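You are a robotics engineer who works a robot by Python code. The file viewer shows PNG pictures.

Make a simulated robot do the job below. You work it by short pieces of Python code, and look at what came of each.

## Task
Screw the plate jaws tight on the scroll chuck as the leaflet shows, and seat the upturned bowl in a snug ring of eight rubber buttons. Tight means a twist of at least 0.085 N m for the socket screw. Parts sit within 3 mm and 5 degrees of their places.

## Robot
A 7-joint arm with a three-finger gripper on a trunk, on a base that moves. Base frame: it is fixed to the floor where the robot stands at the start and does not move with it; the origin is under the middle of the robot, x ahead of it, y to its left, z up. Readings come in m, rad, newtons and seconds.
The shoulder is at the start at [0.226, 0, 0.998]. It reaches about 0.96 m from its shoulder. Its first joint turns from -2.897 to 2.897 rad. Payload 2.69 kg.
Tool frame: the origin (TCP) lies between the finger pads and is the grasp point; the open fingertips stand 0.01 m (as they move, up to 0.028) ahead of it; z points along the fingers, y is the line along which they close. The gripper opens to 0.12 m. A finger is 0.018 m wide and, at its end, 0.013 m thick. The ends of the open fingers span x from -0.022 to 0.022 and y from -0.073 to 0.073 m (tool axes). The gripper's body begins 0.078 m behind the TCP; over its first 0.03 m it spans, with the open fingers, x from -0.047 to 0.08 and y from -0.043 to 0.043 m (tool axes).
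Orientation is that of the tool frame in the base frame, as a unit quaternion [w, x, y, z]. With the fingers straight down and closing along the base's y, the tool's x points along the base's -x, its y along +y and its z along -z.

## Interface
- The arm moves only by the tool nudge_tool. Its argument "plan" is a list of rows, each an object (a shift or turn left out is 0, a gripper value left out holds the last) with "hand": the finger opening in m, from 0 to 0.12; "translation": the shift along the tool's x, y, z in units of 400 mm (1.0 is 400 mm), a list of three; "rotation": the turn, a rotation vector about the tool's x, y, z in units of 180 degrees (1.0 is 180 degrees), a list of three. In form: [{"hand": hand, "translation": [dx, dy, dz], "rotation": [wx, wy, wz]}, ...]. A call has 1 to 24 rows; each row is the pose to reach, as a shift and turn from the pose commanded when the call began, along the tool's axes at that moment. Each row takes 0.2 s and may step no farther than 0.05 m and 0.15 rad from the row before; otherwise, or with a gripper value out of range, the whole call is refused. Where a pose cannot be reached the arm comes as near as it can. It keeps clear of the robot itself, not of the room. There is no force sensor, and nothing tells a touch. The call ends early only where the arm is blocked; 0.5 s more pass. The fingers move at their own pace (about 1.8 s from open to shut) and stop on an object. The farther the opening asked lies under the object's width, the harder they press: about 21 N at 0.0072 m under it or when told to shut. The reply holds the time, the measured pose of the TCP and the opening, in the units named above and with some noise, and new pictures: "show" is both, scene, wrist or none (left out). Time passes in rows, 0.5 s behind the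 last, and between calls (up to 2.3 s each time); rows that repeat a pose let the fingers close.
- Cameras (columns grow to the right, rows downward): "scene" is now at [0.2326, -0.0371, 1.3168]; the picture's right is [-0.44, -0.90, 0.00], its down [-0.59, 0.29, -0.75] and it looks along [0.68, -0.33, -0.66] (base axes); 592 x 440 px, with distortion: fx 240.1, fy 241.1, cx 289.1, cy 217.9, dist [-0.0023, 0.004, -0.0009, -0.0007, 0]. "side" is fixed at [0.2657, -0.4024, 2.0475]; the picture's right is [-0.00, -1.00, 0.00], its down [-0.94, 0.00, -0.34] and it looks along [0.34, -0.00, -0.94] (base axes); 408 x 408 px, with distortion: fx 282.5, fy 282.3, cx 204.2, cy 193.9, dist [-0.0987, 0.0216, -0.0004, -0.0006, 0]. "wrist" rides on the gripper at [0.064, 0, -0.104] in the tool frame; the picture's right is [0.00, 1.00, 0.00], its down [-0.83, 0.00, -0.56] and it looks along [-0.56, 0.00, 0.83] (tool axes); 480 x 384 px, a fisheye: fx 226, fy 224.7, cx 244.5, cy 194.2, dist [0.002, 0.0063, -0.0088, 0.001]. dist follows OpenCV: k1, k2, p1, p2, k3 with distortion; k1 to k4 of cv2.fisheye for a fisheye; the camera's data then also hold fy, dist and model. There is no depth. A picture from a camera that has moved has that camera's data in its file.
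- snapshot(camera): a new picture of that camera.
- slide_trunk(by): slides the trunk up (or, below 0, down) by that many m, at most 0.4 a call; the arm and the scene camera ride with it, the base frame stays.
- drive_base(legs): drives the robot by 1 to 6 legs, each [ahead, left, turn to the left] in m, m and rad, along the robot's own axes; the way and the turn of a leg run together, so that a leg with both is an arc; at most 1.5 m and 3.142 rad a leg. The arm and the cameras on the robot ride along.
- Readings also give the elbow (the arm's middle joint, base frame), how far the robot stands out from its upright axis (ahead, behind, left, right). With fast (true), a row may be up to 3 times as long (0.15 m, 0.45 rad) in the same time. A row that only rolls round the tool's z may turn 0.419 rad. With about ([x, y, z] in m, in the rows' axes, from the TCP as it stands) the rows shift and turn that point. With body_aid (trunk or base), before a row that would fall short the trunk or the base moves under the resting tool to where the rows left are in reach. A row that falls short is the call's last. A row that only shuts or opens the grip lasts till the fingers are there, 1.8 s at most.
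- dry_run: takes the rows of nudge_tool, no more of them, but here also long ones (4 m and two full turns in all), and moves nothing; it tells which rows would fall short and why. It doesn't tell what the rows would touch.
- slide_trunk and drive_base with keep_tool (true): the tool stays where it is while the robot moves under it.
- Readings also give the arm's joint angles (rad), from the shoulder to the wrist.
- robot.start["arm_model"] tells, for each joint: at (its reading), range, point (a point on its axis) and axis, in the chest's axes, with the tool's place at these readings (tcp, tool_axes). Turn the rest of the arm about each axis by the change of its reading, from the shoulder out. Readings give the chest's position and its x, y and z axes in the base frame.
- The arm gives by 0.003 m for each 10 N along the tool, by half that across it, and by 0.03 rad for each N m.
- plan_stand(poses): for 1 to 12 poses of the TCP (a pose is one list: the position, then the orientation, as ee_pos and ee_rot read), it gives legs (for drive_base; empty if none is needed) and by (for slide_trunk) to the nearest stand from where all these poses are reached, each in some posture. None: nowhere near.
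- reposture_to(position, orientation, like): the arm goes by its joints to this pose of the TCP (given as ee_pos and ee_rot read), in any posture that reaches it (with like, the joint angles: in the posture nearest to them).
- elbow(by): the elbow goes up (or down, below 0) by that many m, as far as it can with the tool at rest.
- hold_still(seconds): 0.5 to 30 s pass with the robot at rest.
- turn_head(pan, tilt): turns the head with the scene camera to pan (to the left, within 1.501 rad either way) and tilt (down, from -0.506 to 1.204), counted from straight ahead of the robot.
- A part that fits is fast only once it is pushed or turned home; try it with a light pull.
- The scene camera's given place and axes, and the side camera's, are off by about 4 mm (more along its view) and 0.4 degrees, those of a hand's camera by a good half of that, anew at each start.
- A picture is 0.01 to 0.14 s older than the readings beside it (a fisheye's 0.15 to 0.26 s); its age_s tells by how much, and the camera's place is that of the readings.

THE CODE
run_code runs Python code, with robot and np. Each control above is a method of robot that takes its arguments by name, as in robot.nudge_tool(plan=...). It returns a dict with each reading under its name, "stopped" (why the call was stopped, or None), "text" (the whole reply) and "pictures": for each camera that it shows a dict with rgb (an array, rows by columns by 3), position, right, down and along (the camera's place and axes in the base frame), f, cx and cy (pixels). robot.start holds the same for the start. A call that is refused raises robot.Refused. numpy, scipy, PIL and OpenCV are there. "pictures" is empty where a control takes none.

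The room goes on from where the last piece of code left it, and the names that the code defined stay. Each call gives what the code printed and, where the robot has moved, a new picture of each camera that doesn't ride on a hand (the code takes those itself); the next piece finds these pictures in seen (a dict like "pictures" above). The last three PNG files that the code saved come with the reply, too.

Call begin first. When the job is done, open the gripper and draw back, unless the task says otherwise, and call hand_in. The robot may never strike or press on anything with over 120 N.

Request:
begin()

```text
The code runs in /workdir/runs/start0.
t: 0.0
ee_pos: [0.2632, -0.3286, 1.1452]
ee_rot: [0.0, 0.0, 1.0, 0.0]
gripper_width: 0.1201
joint angles: [0.316, 2.119, 0.867, 1.789, 0.803, 2.009, 0.649]
elbow: [0.4968, -0.1181, 1.2031]
trunk travel left (down, up): [-0.575, 0.038]
robot x, y, heading: [0.0008, 0.0022, -0.003]
stands out: [0.571, 0.306, 0.306, 0.41]
chest position: [0.1264, -0.0003, 0.9985]
chest axes: [[1.0, 0.0, 0.0], [0.0, 1.0, 0.0], [0.0, 0.0, 1.0]]
head pan, tilt: [-0.45, 0.719]
at 0 s; pictures: scene, side
```

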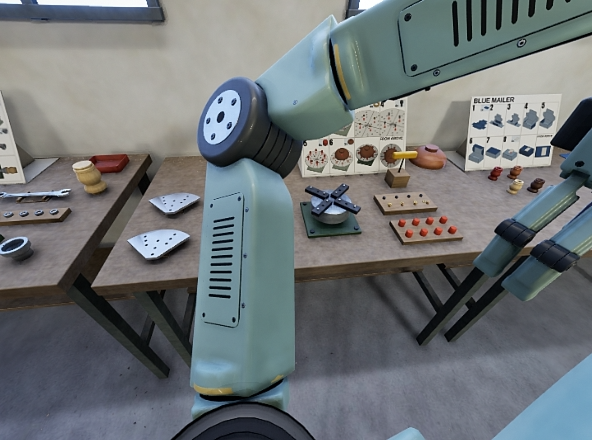

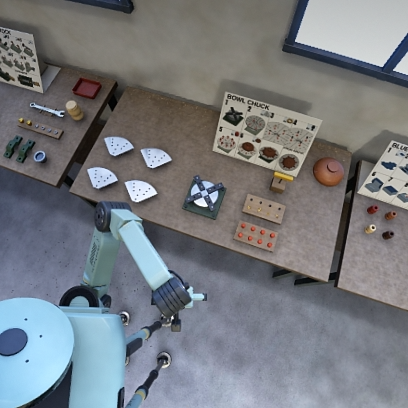

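```python
import json, cv2, time
from PIL import Image
for k,v in robot.start.items():
    if k!='pictures': print(k, v)
for k,v in robot.start['pictures'].items():
    print(k, {a:b for a,b in v.items() if a!='rgb'})
def save(img,name,s=1,box=None):
    if box is not None:
        img=img[box[1]:box[3],box[0]:box[2]]
    if s!=1: img=cv2.resize(img,None,fx=s,fy=s,interpolation=cv2.INTER_CUBIC)
    Image.fromarray(np.ascontiguousarray(img)).save(name)
save(robot.start['pictures']['side']['rgb'],'a.png',4,(60,70,370,300))
save(robot.start['pictures']['scene']['rgb'],'b.png',5,(280,80,490,270))
print([m for m in dir(robot) if not m.startswith('_')])
```

```text
stopped None
text t: 0.0
ee_pos: [0.2632, -0.3286, 1.1452]
ee_rot: [0.0, 0.0, 1.0, 0.0]
gripper_width: 0.1201
joint angles: [0.316, 2.119, 0.867, 1.789, 0.803, 2.009, 0.649]
elbow: [0.4968, -0.1181, 1.2031]
trunk travel left (down, up): [-0.575, 0.038]
robot x, y, heading: [0.0008, 0.0022, -0.003]
stands out: [0.571, 0.306, 0.306, 0.41]
chest position: [0.1264, -0.0003, 0.9985]
chest axes: [[1.0, 0.0, 0.0], [0.0, 1.0, 0.0], [0.0, 0.0, 1.0]]
head pan, tilt: [-0.45, 0.719]
t 0.0
ee_pos [0.2632, -0.3286, 1.1452]
ee_rot [0.0, 0.0, 1.0, 0.0]
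gripper_width 0.1201
joint angles [0.316, 2.119, 0.867, 1.789, 0.803, 2.009, 0.649]
elbow [0.4968, -0.1181, 1.2031]
trunk travel left (down, up) [-0.575, 0.038]
robot x, y, heading [0.0008, 0.0022, -0.003]
stands out [0.571, 0.306, 0.306, 0.41]
chest position [0.1264, -0.0003, 0.9985]
chest axes [[1.0, 0.0, 0.0], [0.0, 1.0, 0.0], [0.0, 0.0, 1.0]]
head pan, tilt [-0.45, 0.719]
arm_model {'at': [0.31678, 2.119, 0.8683, 1.78949, 0.80338, 2.00975, 0.64979], 'range': [[-2.86234, 2.86234], [-1.15192, 2.16421], [-2.56563, 2.56563], [0.03491, 2.56563], [-2.86234, 2.86234], [-2.00713, 2.00713], [-3.00197, 3.00197]], 'point': [[0.1, 0.0, 0.1], [0.1, 0.0, 0.0], [0.1876, -0.0287, 0.0563], [0.3723, -0.1176, 0.2071], [0.3129, -0.1946, 0.2782], [0.1366, -0.3287, 0.3823], [0.1365, -0.3287, 0.3123]], 'axis': [[0.0, 0.0, -1.0], [-0.3115, -0.9502, 0.0], [0.811, -0.2658, 0.5212], [0.1767, -0.7379, -0.6513], [-0.7205, -0.5479, 0.4252], [0.6053, -0.796, 0.0001], [-0.0001, -0.0002, -1.0]], 'slides': [False, False, False, False, False, False, False], 'tcp': [0.1365, -0.3288, 0.1469], 'tool_axes': [[-1.0, -0.0003, 0.0001], [-0.0003, 1.0, -0.0002], [-0.0001, -0.0002, -1.0]]}
scene {'position': array([ 0.2326, -0.0371,  1.3168]), 'right': array([-0.4357, -0.9001,  0.    ]), 'down': array([-0.5926,  0.2868, -0.7527]), 'along': array([ 0.6775, -0.3279, -0.6584]), 'f': 240.1, 'cx': 289.1, 'cy': 217.9, 'fy': 241.1, 'dist': array([-0.0023,  0.004 , -0.0009, -0.0007,  0.    ]), 'model': 'radial', 'age_s': 0.048}
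wrist {'position': array([ 0.2001, -0.3288,  1.2472]), 'right': array([-0.0037,  1.    , -0.    ]), 'down': array([0.8316, 0.0031, 0.5553]), 'along': array([ 0.5554,  0.0021, -0.8316]), 'f': 226.0, 'cx': 244.5, 'cy': 194.2, 'fy': 224.7, 'dist': array([ 0.002 ,  0.0063, -0.0088,  0.001 ]), 'model': 'fisheye', 'age_s': 0.194}
side {'position': array([ 0.2657, -0.4024,  2.0475]), 'right': array([-0.0017, -1.    ,  0.    ]), 'down': array([-0.9393,  0.0016, -0.343 ]), 'along': array([ 3.430e-01, -6.000e-04, -9.393e-01]), 'f': 282.5, 'cx': 204.2, 'cy': 193.9, 'fy': 282.3, 'dist': array([-0.0987,  0.0216, -0.0004, -0.0006,  0.    ]), 'model': 'radial', 'age_s': 0.056}
['Refused', 'start']
at 0 s; pictures: a.png, b.png
```

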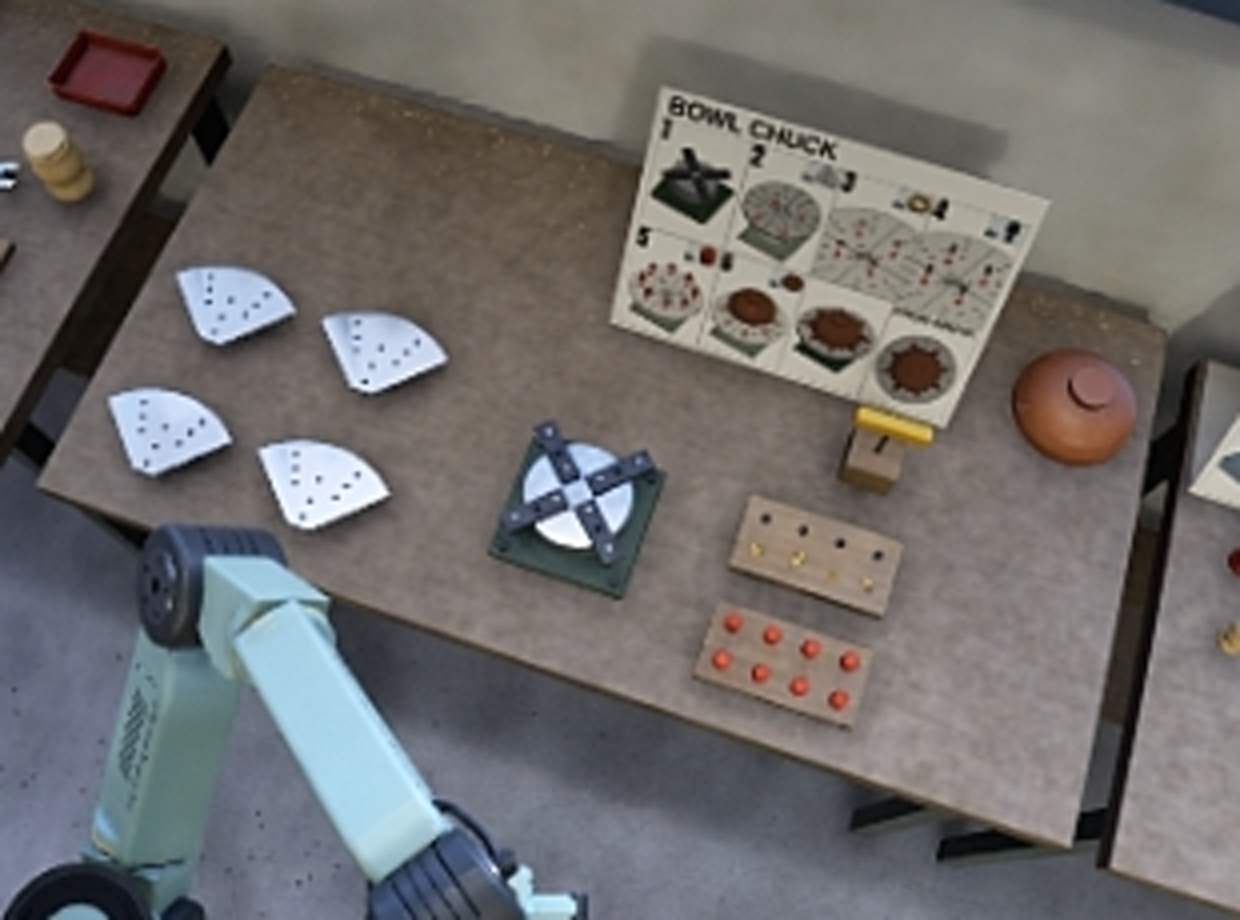

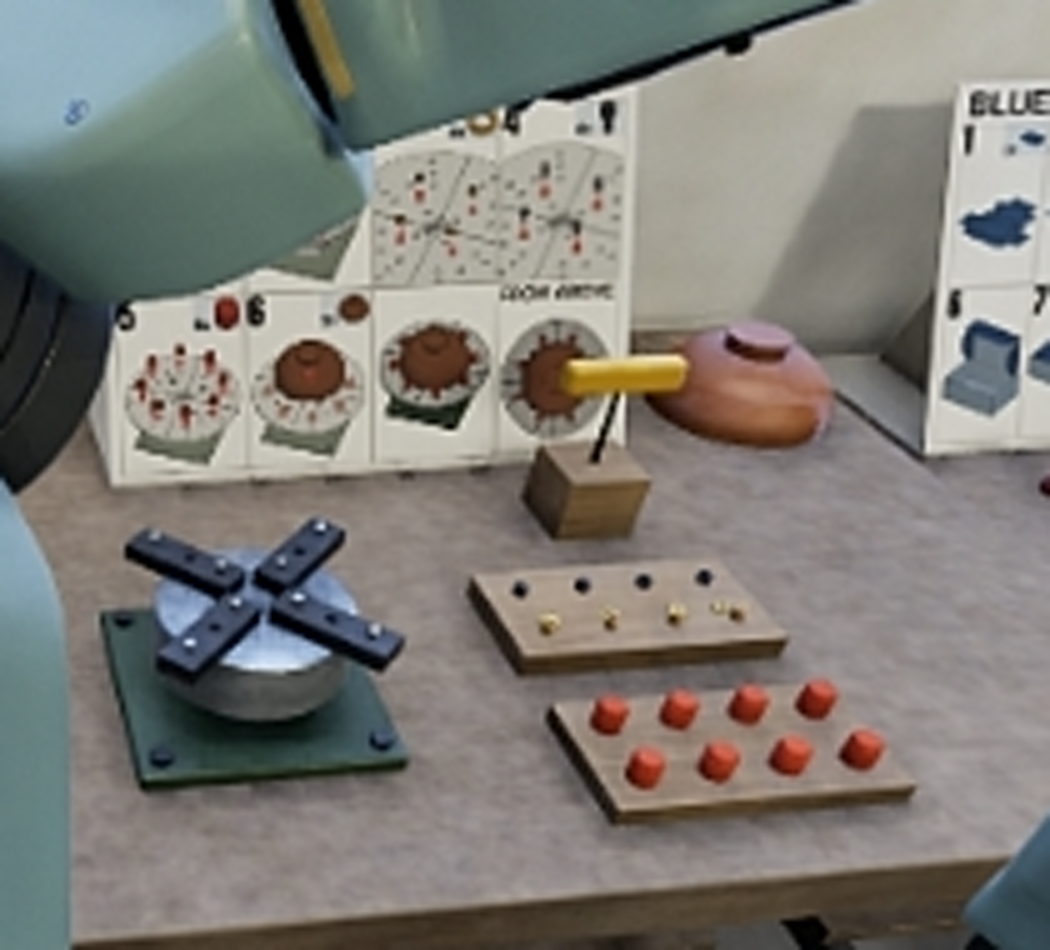

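```python
from scipy.spatial.transform import Rotation as Rot
from scipy.optimize import least_squares
np.set_printoptions(precision=4,suppress=True,linewidth=160)
def camR(c): return np.array([c['right'],c['down'],c['along']],float).T
def K(c): return np.array([[c['f'],0,c['cx']],[0,c.get('fy',c['f']),c['cy']],[0,0,1.]])
def ray(c,uv):
    uv=np.array(uv,float).reshape(-1,1,2)
    if c['model']=='fisheye':
        x=(uv[:,0,0]-c['cx'])/c['f']; y=(uv[:,0,1]-c['cy'])/c['fy']
        td=np.hypot(x,y); th=td.copy(); k=c['dist']
        for i in range(20):
            th=td/(1+k[0]*th**2+k[1]*th**4+k[2]*th**6+k[3]*th**8)
        s=np.sin(th)/np.maximum(td,1e-12)
        d=np.stack([x*s,y*s,np.cos(th)],1)
    else:
        p=cv2.undistortPoints(uv,K(c),np.array(c['dist'],float))[:,0]
        d=np.c_[p,np.ones(len(p))]
    d=d@camR(c).T
    d/=np.linalg.norm(d,axis=1)[:,None]
    return d if len(d)>1 else d[0]
def proj(c,P):
    P=np.array(P,float); one=P.ndim==1; P=P.reshape(-1,3)
    q=(P-c['position'])@camR(c)
    if c['model']=='fisheye':
        r=np.hypot(q[:,0],q[:,1]); th=np.arctan2(r,q[:,2]); k=c['dist']
        td=th*(1+k[0]*th**2+k[1]*th**4+k[2]*th**6+k[3]*th**8)
        s=td/np.maximum(r,1e-12)
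        uv=np.c_[c['cx']+c['f']*q[:,0]*s,c['cy']+c['fy']*q[:,1]*s]
    else:
        x=q[:,0]/q[:,2]; y=q[:,1]/q[:,2]; k1,k2,p1,p2,k3=c['dist']; r2=x*x+y*y
        g=1+k1*r2+k2*r2**2+k3*r2**3
        uv=np.c_[c['cx']+c['f']*(x*g+2*p1*x*y+p2*(r2+2*x*x)),c['cy']+c['fy']*(y*g+p1*(r2+2*y*y)+2*p2*x*y)]
    return uv[0] if one else uv
def onz(c,uv,z):
    d=ray(c,uv); o=np.array(c['position'])
    if d.ndim==1: return o+d*(z-o[2])/d[2]
    return o+d*((z-o[2])/d[:,2])[:,None]
def tri(obs):
    A=np.zeros((3,3)); b=np.zeros(3)
    for c,uv in obs:
        d=ray(c,uv); M=np.eye(3)-np.outer(d,d); A+=M; b+=M@c['position']
    P=np.linalg.solve(A,b)
    return P,[np.round(proj(c,P)-uv,2) for c,uv in obs]
sc=robot.start['pictures']['scene']; sd=robot.start['pictures']['side']
a=lambda x,y:(60+(x+.5)/4-.5,70+(y+.5)/4-.5)
b=lambda x,y:(280+(x+.5)/5-.5,80+(y+.5)/5-.5)
for n,p,q in [('chuck c',a(578,492),b(256,592)),('base corner',a(622,597),b(405,765)),('base c2',a(488,550),b(142,785)),('btn',a(721,658),b(644,760)),('btn',a(838,698),b(863,742)),('bowl',a(1090,380),b(757,335)),('key',a(893,425),b(625,372)),('leaf',a(612,322),b(113,487))]:
    print(n,*tri([(sd,p),(sc,q)]))
print('corner',tri([(sd,a(38,486)),(sc,(93,286))]))
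save(robot.start['pictures']['wrist']['rgb'],'a.png',2)
```

```text
chuck c [ 0.6961 -0.4015  0.89  ] [array([-0.3 , -0.39]), array([0.64, 0.34])]
base corner [ 0.5975 -0.4517  0.8126] [array([-0.12, -0.22]), array([0.34, 0.22])]
base c2 [ 0.651  -0.3003  0.8152] [array([0.08, 0.1 ]), array([-0.18, -0.08])]
btn [ 0.5229 -0.5575  0.8366] [array([-0.17, -0.42]), array([0.64, 0.4 ])]
btn [ 0.4781 -0.6827  0.8369] [array([-0.15, -0.44]), array([0.68, 0.41])]
bowl [ 0.8426 -1.0073  0.8693] [array([-0.05, -0.1 ]), array([0.12, 0.07])]
key [ 0.7588 -0.7451  0.9288] [array([-0.2 , -0.33]), array([0.45, 0.23])]
leaf [ 0.9499 -0.444   0.8106] [array([-0.27, -0.28]), array([0.43, 0.22])]
corner (array([0.7314, 0.2424, 0.814 ]), [array([-0.32, -0.03]), array([ 0.76, -0.08])])
at 0 s; pictures: a.png
```

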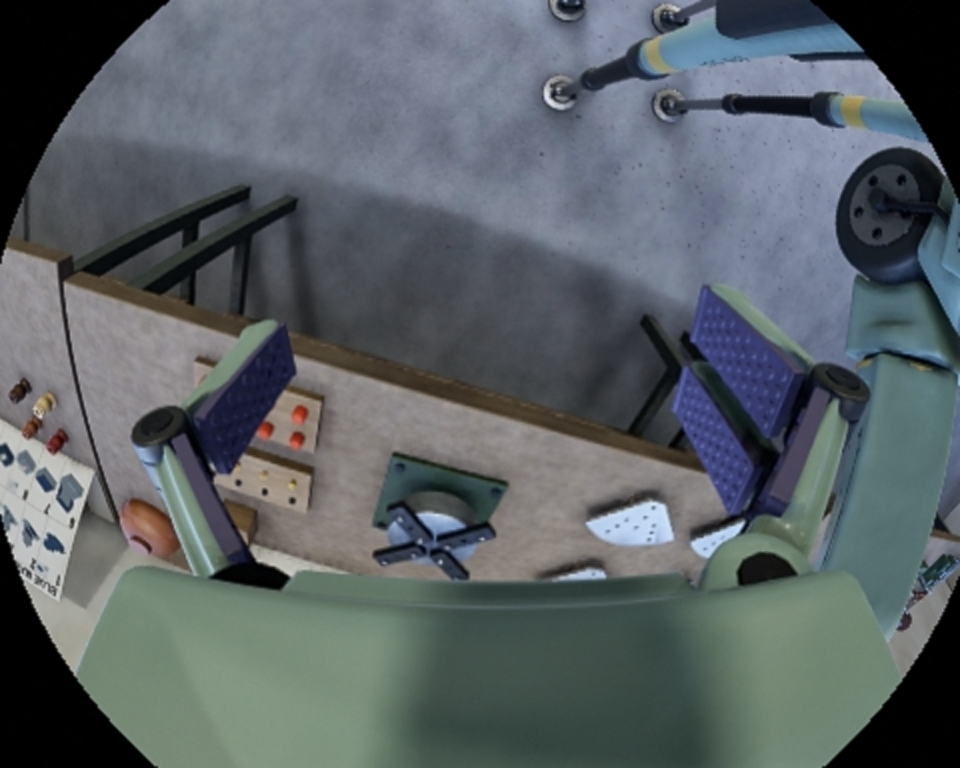

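```python
AM=robot.start['arm_model']
Q0=np.array(AM['at']); RNG=np.array(AM['range']); PT=np.array(AM['point']); AX=np.array(AM['axis']); AX/=np.linalg.norm(AX,axis=1)[:,None]
u_,_,v_=np.linalg.svd(np.array(AM['tool_axes']).T); RT0=u_@v_; TCP0=np.array(AM['tcp'])
def fk_local(q,full=False):
    R=np.eye(3); t=np.zeros(3); pts=[]; axs=[]
    for i in range(7):
        pts.append(R@PT[i]+t); axs.append(R@AX[i])
        Ri=Rot.from_rotvec(AX[i]*(q[i]-Q0[i])).as_matrix()
        t=t+R@(PT[i]-Ri@PT[i]); R=R@Ri
    if full: return R@TCP0+t,R@RT0,np.array(pts),np.array(axs)
    return R@TCP0+t,R@RT0
def q2R(q): return Rot.from_quat([q[1],q[2],q[3],q[0]]).as_matrix()
def R2q(R):
    x,y,z,w=Rot.from_matrix(R).as_quat(); return [float(w),float(x),float(y),float(z)]
def Rz(a): return Rot.from_euler('z',a).as_matrix()
RD=np.diag([-1.,1,-1])
for n,p in [('FL',a(38,486)),('FR',a(1073,846)),('BL',a(272,65)),('BR',a(1167,330))]:
    print(n,onz(sd,p,0.81))
for n,p in [('pl1',a(235,305)),('pl2',a(385,350)),('pl3',a(168,430)),('pl4',a(322,483))]:
    print(n,onz(sd,p,0.825))
for n,p,q in [('leafTR',a(1050,200),b(638,88)),('leafBR',a(945,428),b(628,452))]:
    print(n,*tri([(sd,p),(sc,q)]))
print(fk_local(np.zeros(7),True))
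```

```text
FL [0.7327 0.2429 0.81  ]
FR [ 0.3168 -0.9348  0.81  ]
BL [1.3575 0.0209 0.81  ]
BR [ 0.9425 -1.1525  0.81  ]
pl1 [0.9672 0.0231 0.825 ]
pl2 [ 0.9028 -0.1687  0.825 ]
pl3 [0.7981 0.086  0.825 ]
pl4 [ 0.7301 -0.1053  0.825 ]
leafTR [ 0.9641 -0.9108  1.0478] [array([0.64, 0.89]), array([-1.1 , -0.47])]
leafBR [ 0.8039 -0.8423  0.8175] [array([-0.17, -0.31]), array([0.39, 0.21])]
(array([ 0.1001, -0.    , -0.9554]), array([[-1.    , -0.    ,  0.0002],
       [-0.    ,  1.    ,  0.    ],
       [-0.0002,  0.    , -1.    ]]), array([[ 0.1   ,  0.    ,  0.1   ],
       [ 0.1   ,  0.    ,  0.    ],
       [ 0.1   ,  0.    , -0.108 ],
       [ 0.1353,  0.    , -0.36  ],
       [ 0.1001, -0.    , -0.4752],
       [ 0.1001, -0.    , -0.72  ],
       [ 0.1001,  0.    , -0.79  ]]), array([[ 0.    ,  0.    , -1.    ],
       [-0.    , -1.    ,  0.    ],
       [ 0.    ,  0.0001, -1.    ],
       [ 0.0001, -1.    , -0.    ],
       [ 0.0002, -0.    , -1.    ],
       [ 0.0001, -1.    , -0.    ],
       [ 0.0002,  0.    , -1.    ]]))
at 0 s; pictures: none, as the robot has not moved
```

```python
TH=np.radians(-19.45); RTab=Rz(TH)
def T2B(p): return RTab@np.array(p,float)
def B2T(p): return (np.array(p,float)@RTab)
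S={}
def upd(r):
    S['r']=r; S['p']=np.array(r['ee_pos']); S['R']=q2R(r['ee_rot']); S['q']=np.array(r['joint angles']); S['w']=r['gripper_width']
    if r.get('stopped'): print('STOPPED:',r['stopped'])
    return r
tg=T2B([0.17,-0.2,0])
r=upd(robot.drive_base(legs=[[0,0,float(TH+0.003)],[0.17,-0.2,0]]))
print(r['text'])
```

```text
t: 3.5
ee_pos: [0.2409, -0.6382, 1.1455]
ee_rot: [0.0, 0.163, 0.987, 0.0]
gripper_width: 0.1201
joint angles: [0.318, 2.119, 0.867, 1.789, 0.803, 2.009, 0.649]
elbow: [0.5345, -0.5111, 1.2061]
trunk travel left (down, up): [-0.575, 0.038]
robot x, y, heading: [0.0943, -0.2417, -0.326]
stands out: [0.572, 0.306, 0.306, 0.41]
chest position: [0.2177, -0.2821, 0.9987]
chest axes: [[0.9461, -0.3238, -0.0002], [0.3238, 0.9461, 0.0001], [0.0002, -0.0002, 1.0]]
head pan, tilt: [-0.45, 0.719]
at 3 s; pictures: scene, side
```

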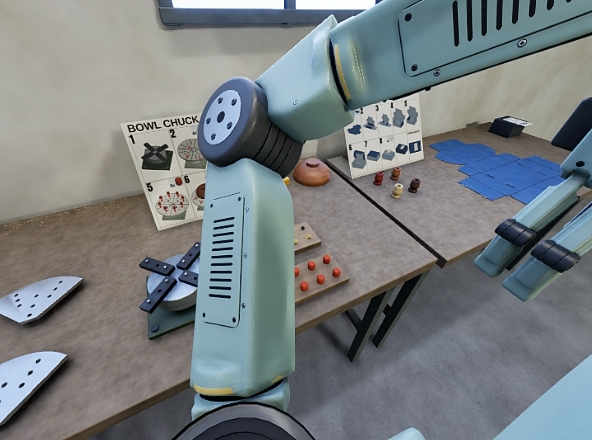

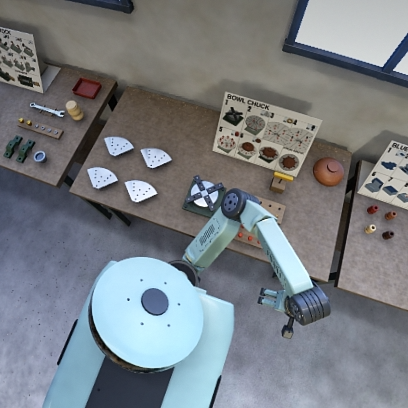

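```python
def sync():
    S['cp']=S['p'].copy(); S['cR']=S['R'].copy()
sync()
def Ry(a): return Rot.from_euler('y',a).as_matrix()
def Rx(a): return Rot.from_euler('x',a).as_matrix()
def tool(yaw=0,pitch=0,roll=0):
    # degrees; yaw in table frame about +z; pitch>0: fingers lean toward tool -x (away from camera side)
    return RTab@Rz(np.radians(yaw))@RD@Ry(-np.radians(pitch))@Rx(np.radians(roll))
def rows_for(poses,hands=None):
    rows=[]
    for i,(p,R) in enumerate(poses):
        row={'translation':[float(x) for x in S['cR'].T@(p-S['cp'])/0.4],'rotation':[float(x) for x in Rot.from_matrix(S['cR'].T@R).as_rotvec()/np.pi]}
        if hands is not None and hands[i] is not None: row['hand']=float(hands[i])
        rows.append(row)
    return rows
def send(poses,hands=None,show=None,**kw):
    if show: kw['show']=show
    r=upd(robot.nudge_tool(plan=rows_for(poses,hands),**kw))
    S['cp'],S['cR']=poses[-1][0].copy(),poses[-1][1].copy()
    e=np.linalg.norm(S['p']-S['cp'])
    if r.get('stopped') or e>0.006:
        print('off by',B2T(S['p']-S['cp']),'\n',r['text']); S['bad']=True
        if r.get('stopped'): sync()
    else: S['bad']=False
    return r
def interp(p0,R0,p1,R1,step=0.04,astep=0.13):
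    rv=Rot.from_matrix(R0.T@R1).as_rotvec()
    n=int(max(1,np.ceil(np.linalg.norm(p1-p0)/step-1e-6),np.ceil(np.linalg.norm(rv)/astep-1e-6)))
    return [(p0+(p1-p0)*k/n,R0@Rot.from_rotvec(rv*k/n).as_matrix()) for k in range(1,n+1)]
def go(pT=None,R=None,hand=None,step=0.04,astep=0.13,hold=0,show=None):
    p=S['cp'].copy() if pT is None else T2B(pT)
    R=S['cR'].copy() if R is None else R
    ps=interp(S['cp'],S['cR'],p,R,step,astep); ps+= [ps[-1]]*hold
    while ps:
        ch,ps=ps[:22],ps[22:]
        r=send(ch,[hand]*len(ch),show if not ps else None)
        if S['bad']: raise RuntimeError('move fell short')
    return r
def dry(pT,R):
    r=robot.dry_run(plan=rows_for([(T2B(pT),R)])); print(r['text'])
def st():
    print('T',B2T(S['p']),'cmd',B2T(S['cp']),'rot err deg',np.degrees(Rot.from_matrix(S['R']@S['cR'].T).as_rotvec()@RTab),'w',S['w'],'q',S['q'],'t',S['r']['t'])
def snap(cam='wrist'):
    r=robot.snapshot(camera=cam); c=r['pictures'][cam]; S['snapr']=r; return c
st()
dry([0.78,-0.3,1.12],tool(0,0))
dry([0.99,-0.315,1.03],tool(0,25))
```

```text
T [ 0.4397 -0.5216  1.1455] cmd [ 0.4397 -0.5216  1.1455] rot err deg [0. 0. 0.] w 0.1201 q [0.318 2.119 0.867 1.789 0.803 2.009 0.649] t 3.5
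every row is in reach
every row is in reach
at 3 s; pictures: scene, side
```

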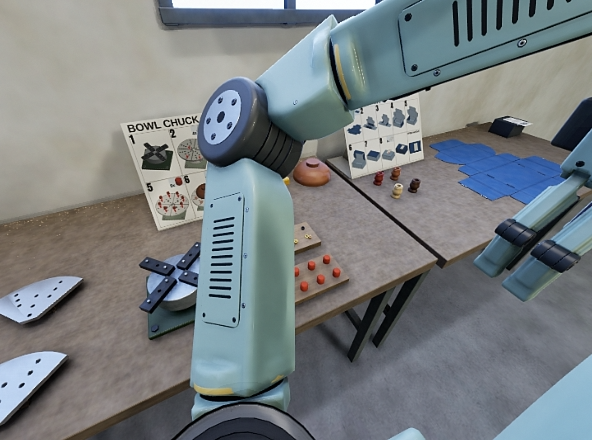

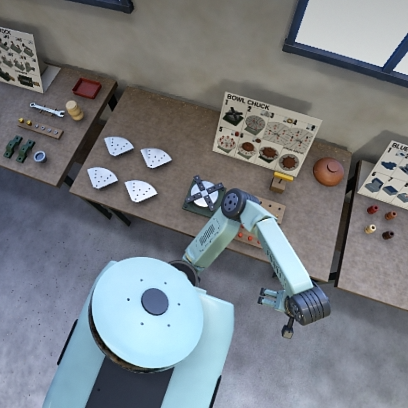

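```python
go([0.78,-0.35,1.10],tool(0,10)); st()
go([0.98,-0.315,1.01],tool(0,33)); st()
c=snap(); print({k:v for k,v in c.items() if k!='rgb'}); print(S['snapr']['text'])
save(c['rgb'][::-1,::-1],'a.png',3)
```

```text
T [ 0.7809 -0.3515  1.0985] cmd [ 0.78 -0.35  1.1 ] rot err deg [ 0.042   0.3446 -0.1893] w 0.1201 q [-0.592  1.997  0.965  1.798  1.145  1.974  1.749] t 6.0
T [ 0.9807 -0.3172  1.0093] cmd [ 0.98  -0.315  1.01 ] rot err deg [-0.0813  0.2003 -0.2649] w 0.1201 q [-0.651  1.836  1.241  1.756  1.763  1.588  2.037] t 7.7
{'position': array([ 0.7174, -0.5863,  1.0624]), 'right': array([ 0.3339,  0.9426, -0.004 ]), 'down': array([ 0.3747, -0.1288,  0.9182]), 'along': array([ 0.865 , -0.3081, -0.3962]), 'f': 226.0, 'cx': 244.5, 'cy': 194.2, 'fy': 224.7, 'dist': array([ 0.002 ,  0.0063, -0.0088,  0.001 ]), 'model': 'fisheye', 'age_s': 0.175}
taken
at 8 s; pictures: scene, side, a.png
```

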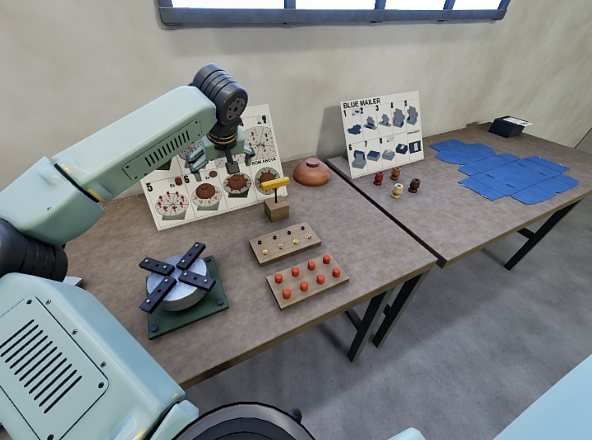

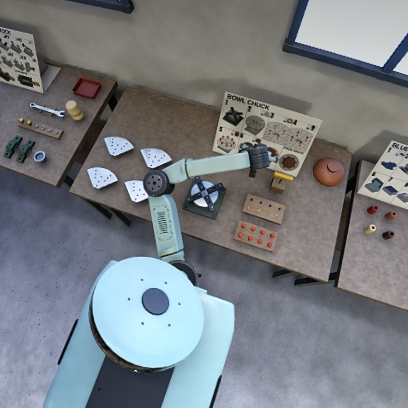

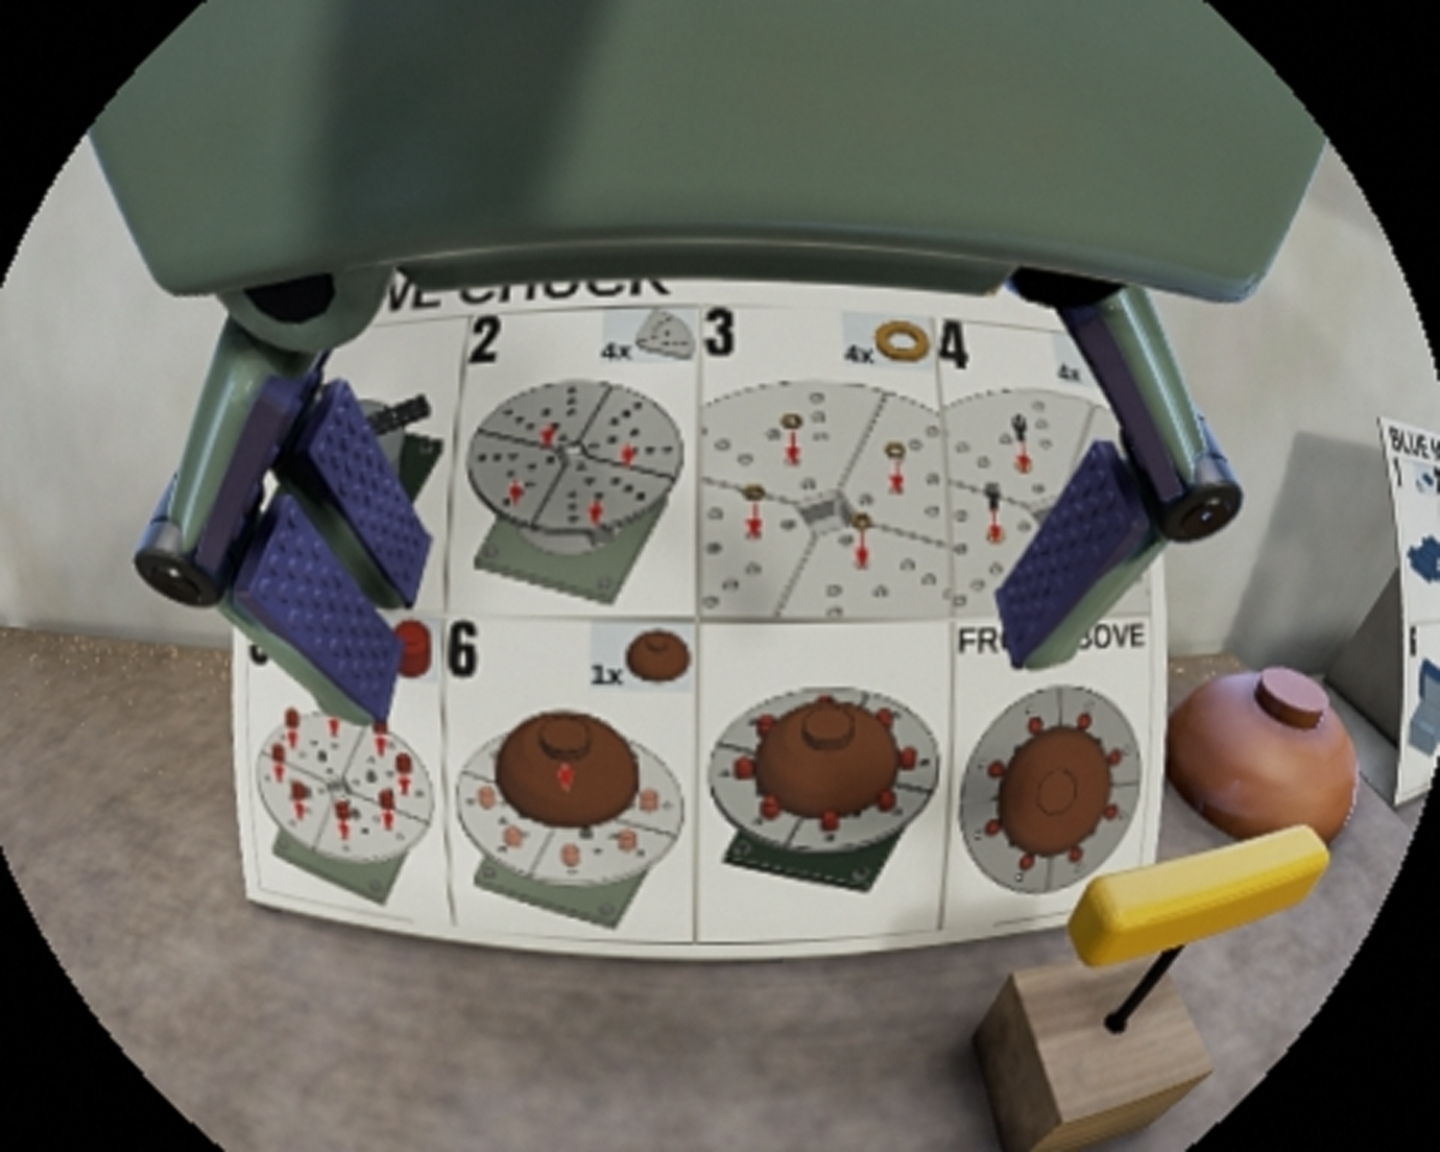

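```python
def rect(c,o,ex,ey,w,h,res,interp_=cv2.INTER_CUBIC):
    # o: centre (table frame), ex: image right, ey: image down (table frame); w,h in m; res m/px
    nx,ny=int(round(w/res)),int(round(h/res))
    X,Y=np.meshgrid((np.arange(nx)-(nx-1)/2)*res,(np.arange(ny)-(ny-1)/2)*res)
    P=np.array(o)+X[...,None]*np.array(ex)+Y[...,None]*np.array(ey)
    uv=proj(c,P.reshape(-1,3)@RTab.T).reshape(ny,nx,2).astype(np.float32)
    return cv2.remap(c['rgb'],uv[...,0],uv[...,1],interp_)
LD=np.array([-0.586,0,-0.81])
ims=[]
for v,z,u in [(-0.21,1.03,1.07),(-0.42,1.03,1.07),(-0.42,0.99,1.04)]:
    go([u-0.02,v,z+0.02],tool(0,25)); 
    c=snap(); ims.append(c)
    st()
save(rect(ims[0],[1.126,-0.21,0.93],[0,-1,0],LD,0.25,0.32,0.00028),'a.png')
save(rect(ims[1],[1.126,-0.42,0.93],[0,-1,0],LD,0.25,0.32,0.00028),'b.png')
save(rect(ims[2],[1.126,-0.42,0.93],[0,-1,0],LD,0.25,0.32,0.00028),'c.png')
```

```text
T [ 1.0517 -0.2117  1.0502] cmd [ 1.05 -0.21  1.05] rot err deg [ 0.0601  0.1796 -0.0975] w 0.1201 q [-0.649  1.874  1.225  1.312  1.637  1.642  2.461] t 9.2
T [ 1.0513 -0.4218  1.0489] cmd [ 1.05 -0.42  1.05] rot err deg [ 0.1936  0.0639 -0.0879] w 0.1201 q [-0.18   1.929  1.354  1.084  1.696  1.662  2.246] t 10.9
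T [ 1.0193 -0.4218  1.0087] cmd [ 1.02 -0.42  1.01] rot err deg [ 0.0777 -0.0695  0.0022] w 0.1201 q [-0.278  1.868  1.339  1.332  1.719  1.648  2.1  ] t 11.7
at 12 s; pictures: scene, side, a.png, b.png, c.png
```

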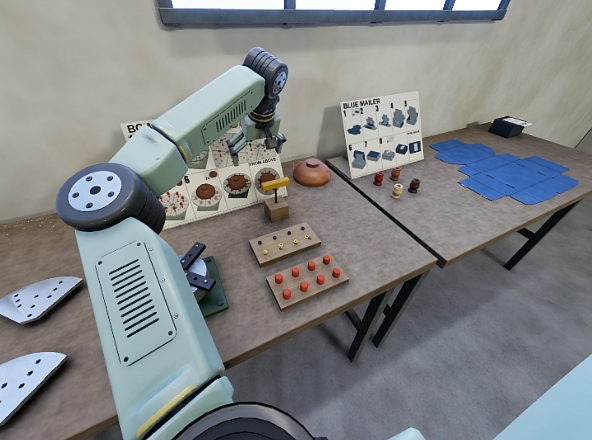

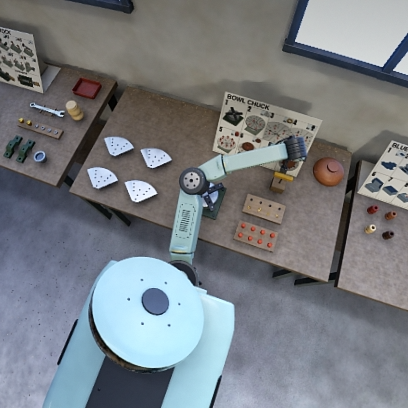

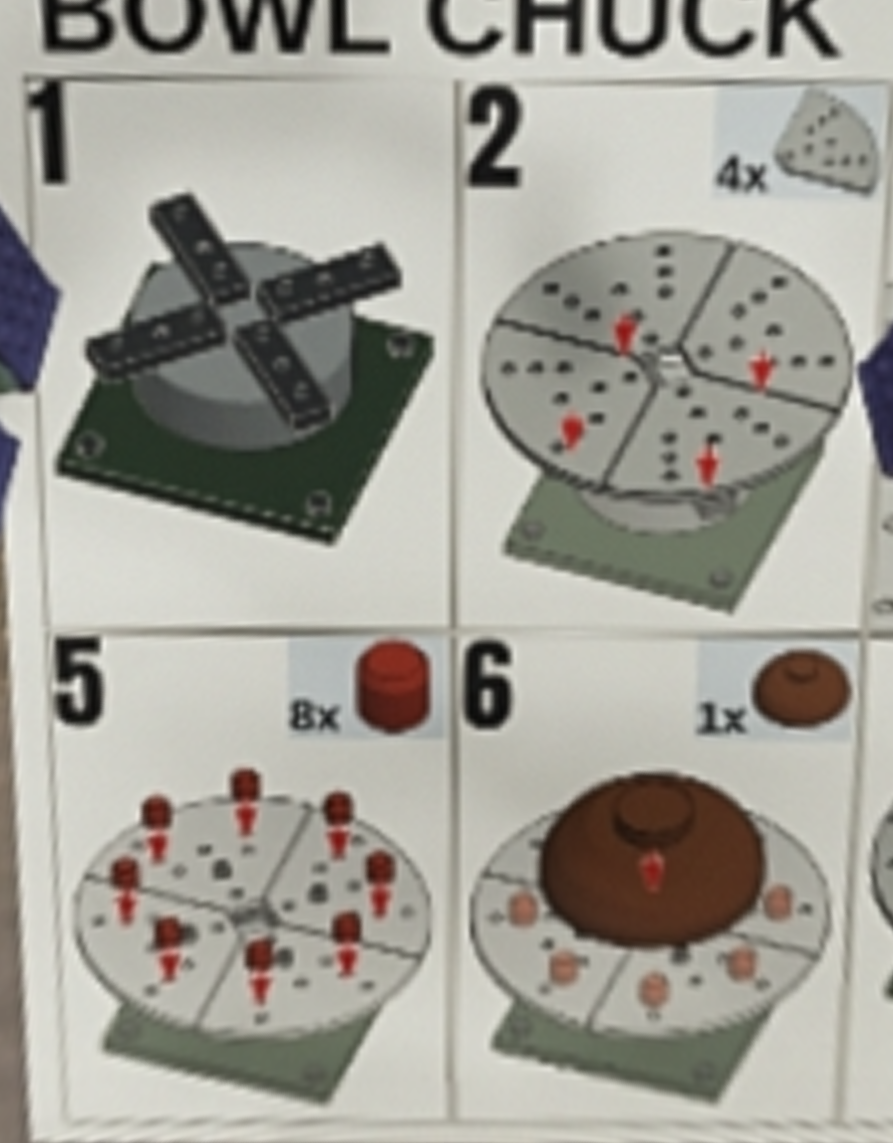

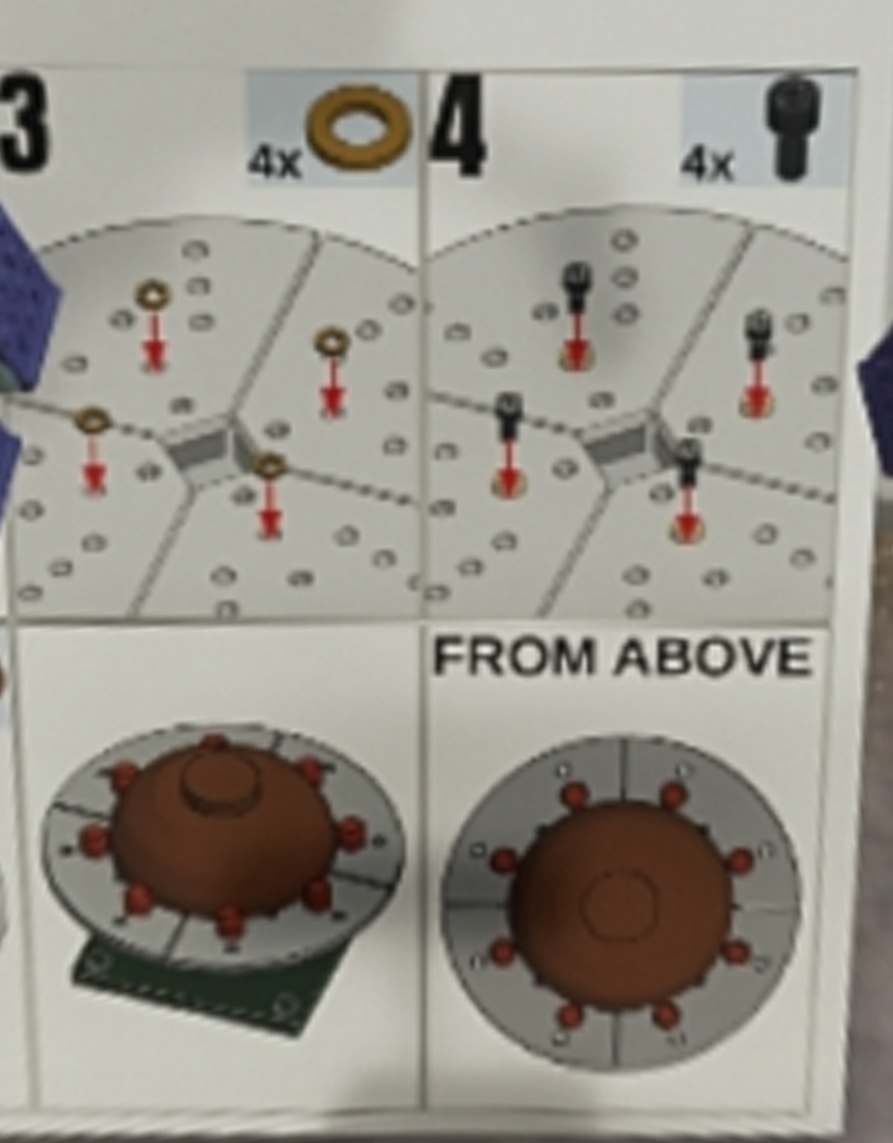

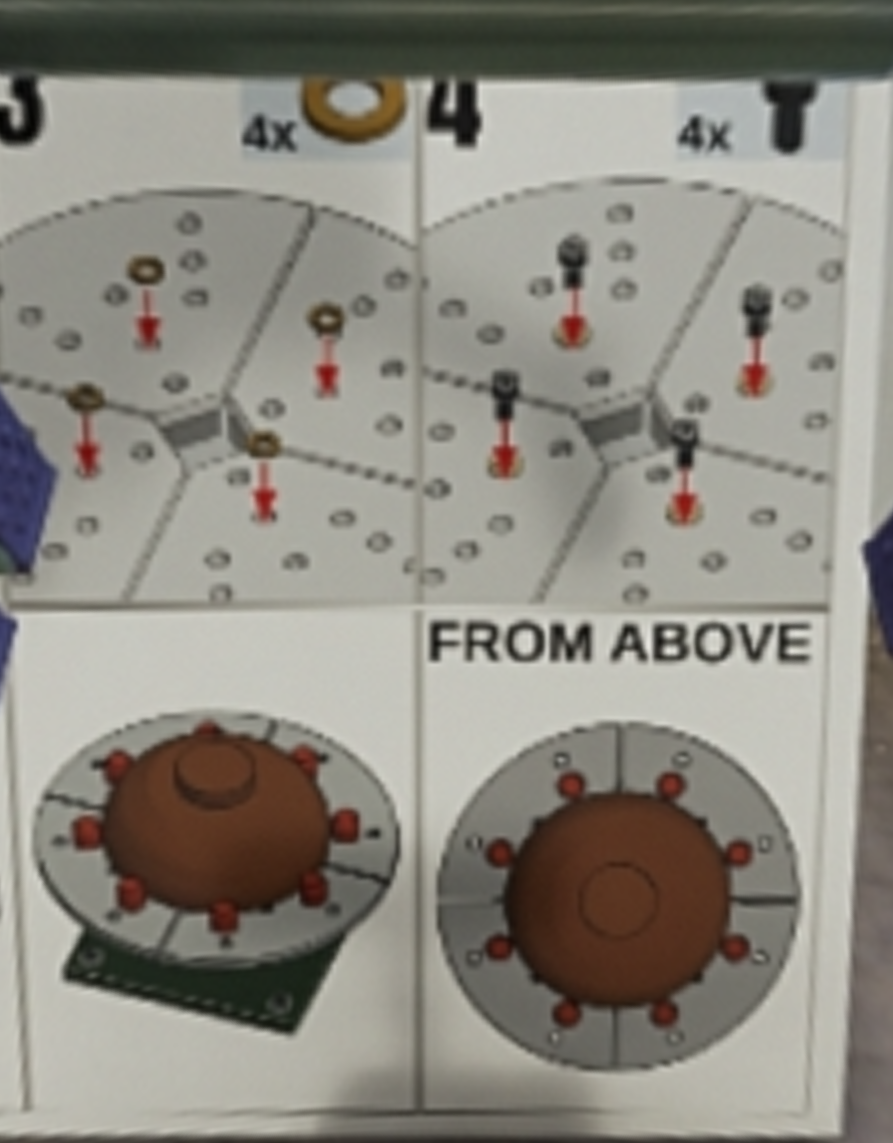

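```python
go([0.95,-0.35,1.05],tool(0,10))
go([0.80,-0.147,0.96],tool(0,0)); st()
cs=[snap() for i in range(8)]
P=np.array([B2T(c['position']) for c in cs]); print(P, P.std(0))
print(np.array([np.r_[c['right'],c['along']] for c in cs]))
save(cs[-1]['rgb'][::-1,::-1],'a.png',3)
print(np.std(np.array([c['rgb'] for c in cs],float),axis=0).mean())
for i in range(3):
    r=upd(robot.hold_still(seconds=0.5)); st()
```

```text
T [ 0.7997 -0.1472  0.9604] cmd [ 0.8   -0.147  0.96 ] rot err deg [-0.339  -0.0581 -0.1343] w 0.1201 q [-1.18   1.862  1.21   2.002  1.148  1.752  2.238] t 14.5
[[ 0.7375 -0.1455  1.0615]
 [ 0.7375 -0.1455  1.0615]
 [ 0.7375 -0.1455  1.0615]
 [ 0.7375 -0.1455  1.0615]
 [ 0.7375 -0.1455  1.0615]
 [ 0.7375 -0.1455  1.0615]
 [ 0.7375 -0.1455  1.0615]
 [ 0.7375 -0.1455  1.0615]] [0. 0. 0.]
[[ 0.3318  0.9434 -0.0065  0.5257 -0.1906 -0.8291]
 [ 0.3318  0.9434 -0.0065  0.5257 -0.1906 -0.8291]
 [ 0.3318  0.9434 -0.0065  0.5257 -0.1906 -0.8291]
 [ 0.3318  0.9434 -0.0065  0.5257 -0.1906 -0.8291]
 [ 0.3318  0.9434 -0.0065  0.5257 -0.1906 -0.8291]
 [ 0.3318  0.9434 -0.0065  0.5257 -0.1906 -0.8291]
 [ 0.3318  0.9434 -0.0065  0.5257 -0.1906 -0.8291]
 [ 0.3318  0.9434 -0.0065  0.5257 -0.1906 -0.8291]]
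5.899993509211892
T [ 0.7999 -0.1475  0.9605] cmd [ 0.8   -0.147  0.96 ] rot err deg [-0.226  -0.0387 -0.1343] w 0.1201 q [-1.176  1.862  1.211  2.     1.148  1.756  2.236] t 15.0
T [ 0.7999 -0.1474  0.9606] cmd [ 0.8   -0.147  0.96 ] rot err deg [-0.226  -0.0387 -0.1343] w 0.1201 q [-1.176  1.862  1.211  1.998  1.148  1.756  2.236] t 15.5
T [ 0.8    -0.1475  0.9606] cmd [ 0.8   -0.147  0.96 ] rot err deg [-0.2066 -0.1517 -0.1343] w 0.1201 q [-1.176  1.862  1.211  2.     1.148  1.756  2.236] t 16.0
at 16 s; pictures: scene, side, a.png
```

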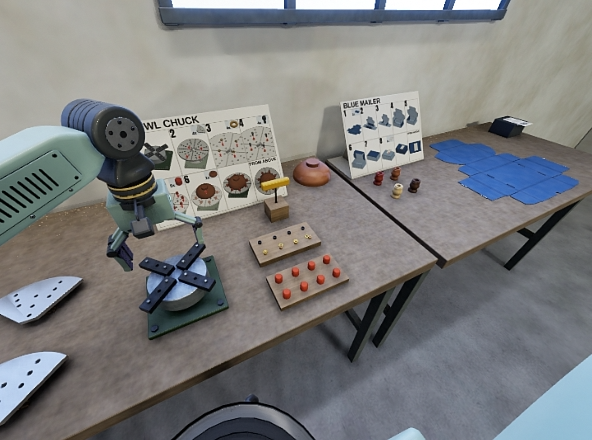

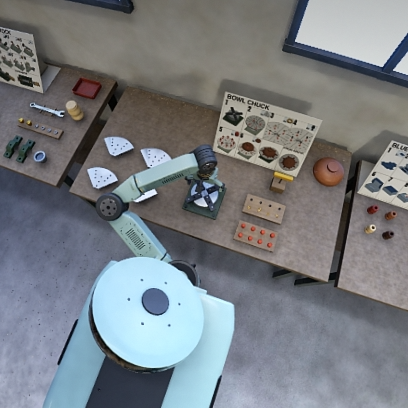

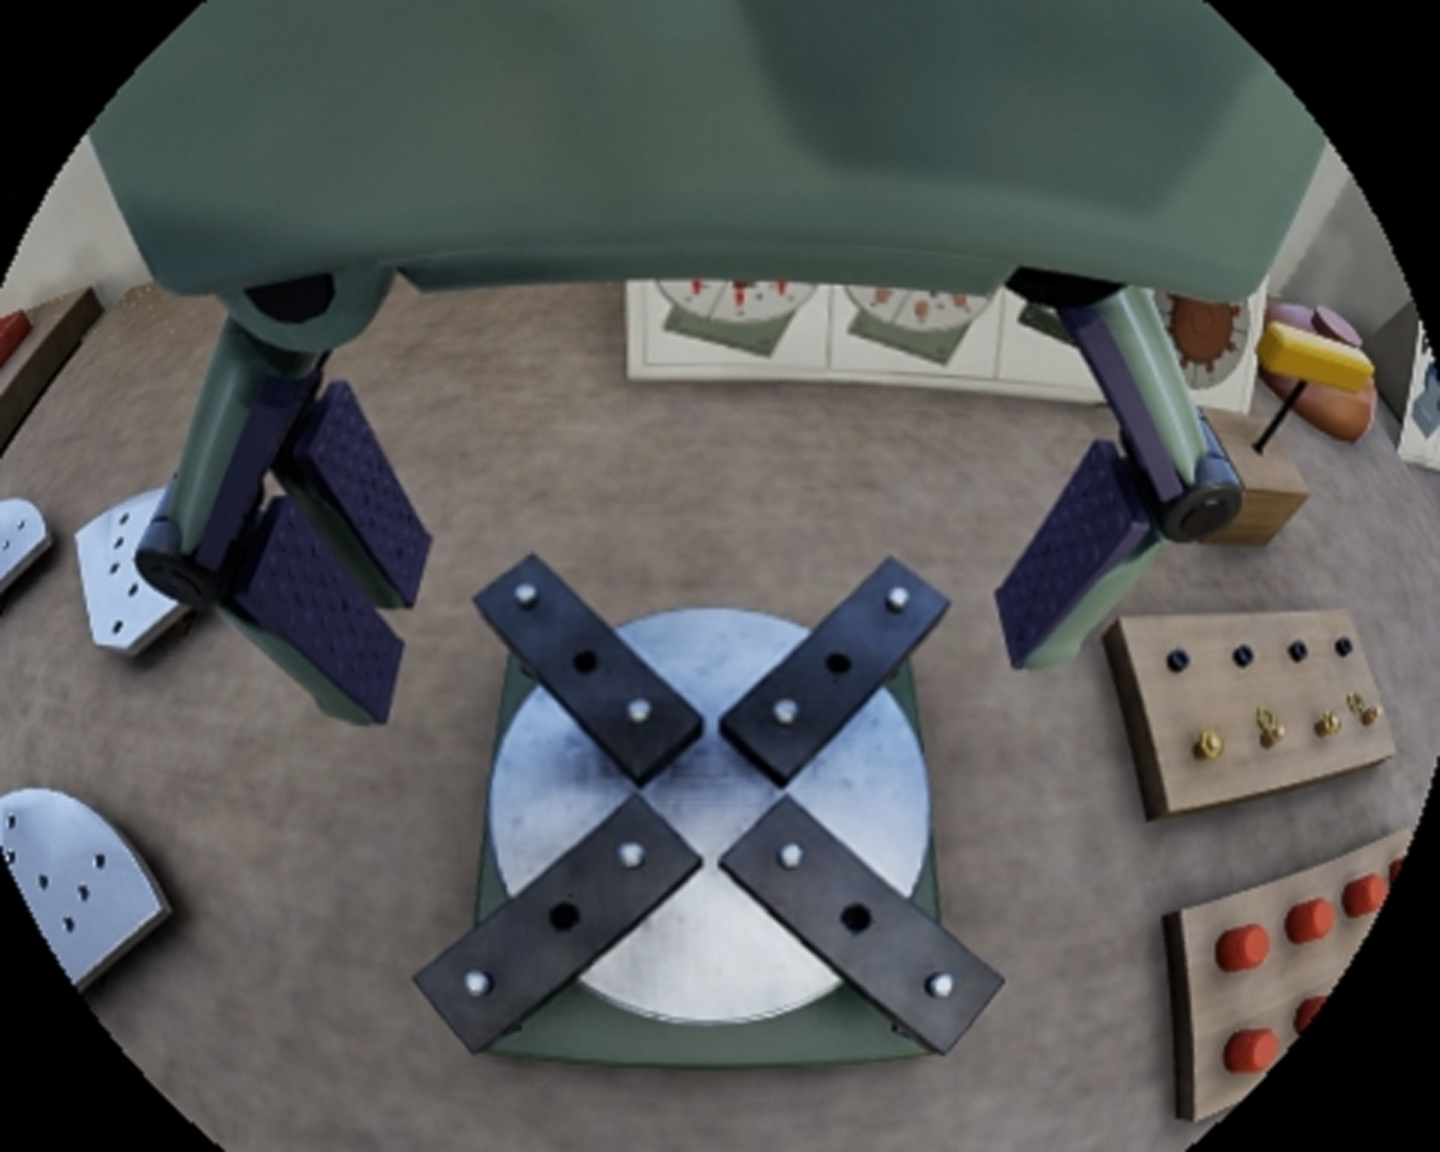

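```python
def snapavg(n=4,cam='wrist'):
    cs=[snap(cam) for i in range(n)]
    c=dict(cs[-1]); c['rgb']=np.clip(np.mean([x['rgb'] for x in cs],0)+.5,0,255).astype(np.uint8)
    c['tp']=S['p'].copy(); c['tR']=S['R'].copy(); c['q']=S['q'].copy(); c['cp']=S['cp'].copy(); c['cR']=S['cR'].copy(); c['w']=S['w']
    return c
print([x['rgb'].mean((0,1)) for x in cs])
go([0.80,-0.40,0.96],tool(0,0))
go([0.83,-0.40,0.88],tool(0,0),hold=2); st()
t0=time.time(); c1=snapavg(6); print(time.time()-t0)
save(c1['rgb'][::-1,::-1],'a.png',3)
save(c1['rgb'][::-1,::-1],'b.png',6,(120,150,370,290))
```

```text
[array([95.8898, 97.828 , 97.4462]), array([100.0599, 102.0834, 101.6879]), array([ 99.0713, 101.0674, 100.6798]), array([ 99.3654, 101.3716, 100.9806]), array([110.1595, 112.3324, 111.6841]), array([97.2341, 99.2088, 98.825 ]), array([102.53  , 104.5914, 104.1638]), array([88.1819, 89.9924, 89.6353])]
T [ 0.8301 -0.4023  0.8774] cmd [ 0.83 -0.4   0.88] rot err deg [-0.0936 -0.1323 -0.2472] w 0.1201 q [-0.494  1.861  1.491  1.841  1.271  1.566  1.796] t 19.0
8.247251987457275
at 19 s; pictures: scene, side, a.png, b.png
```

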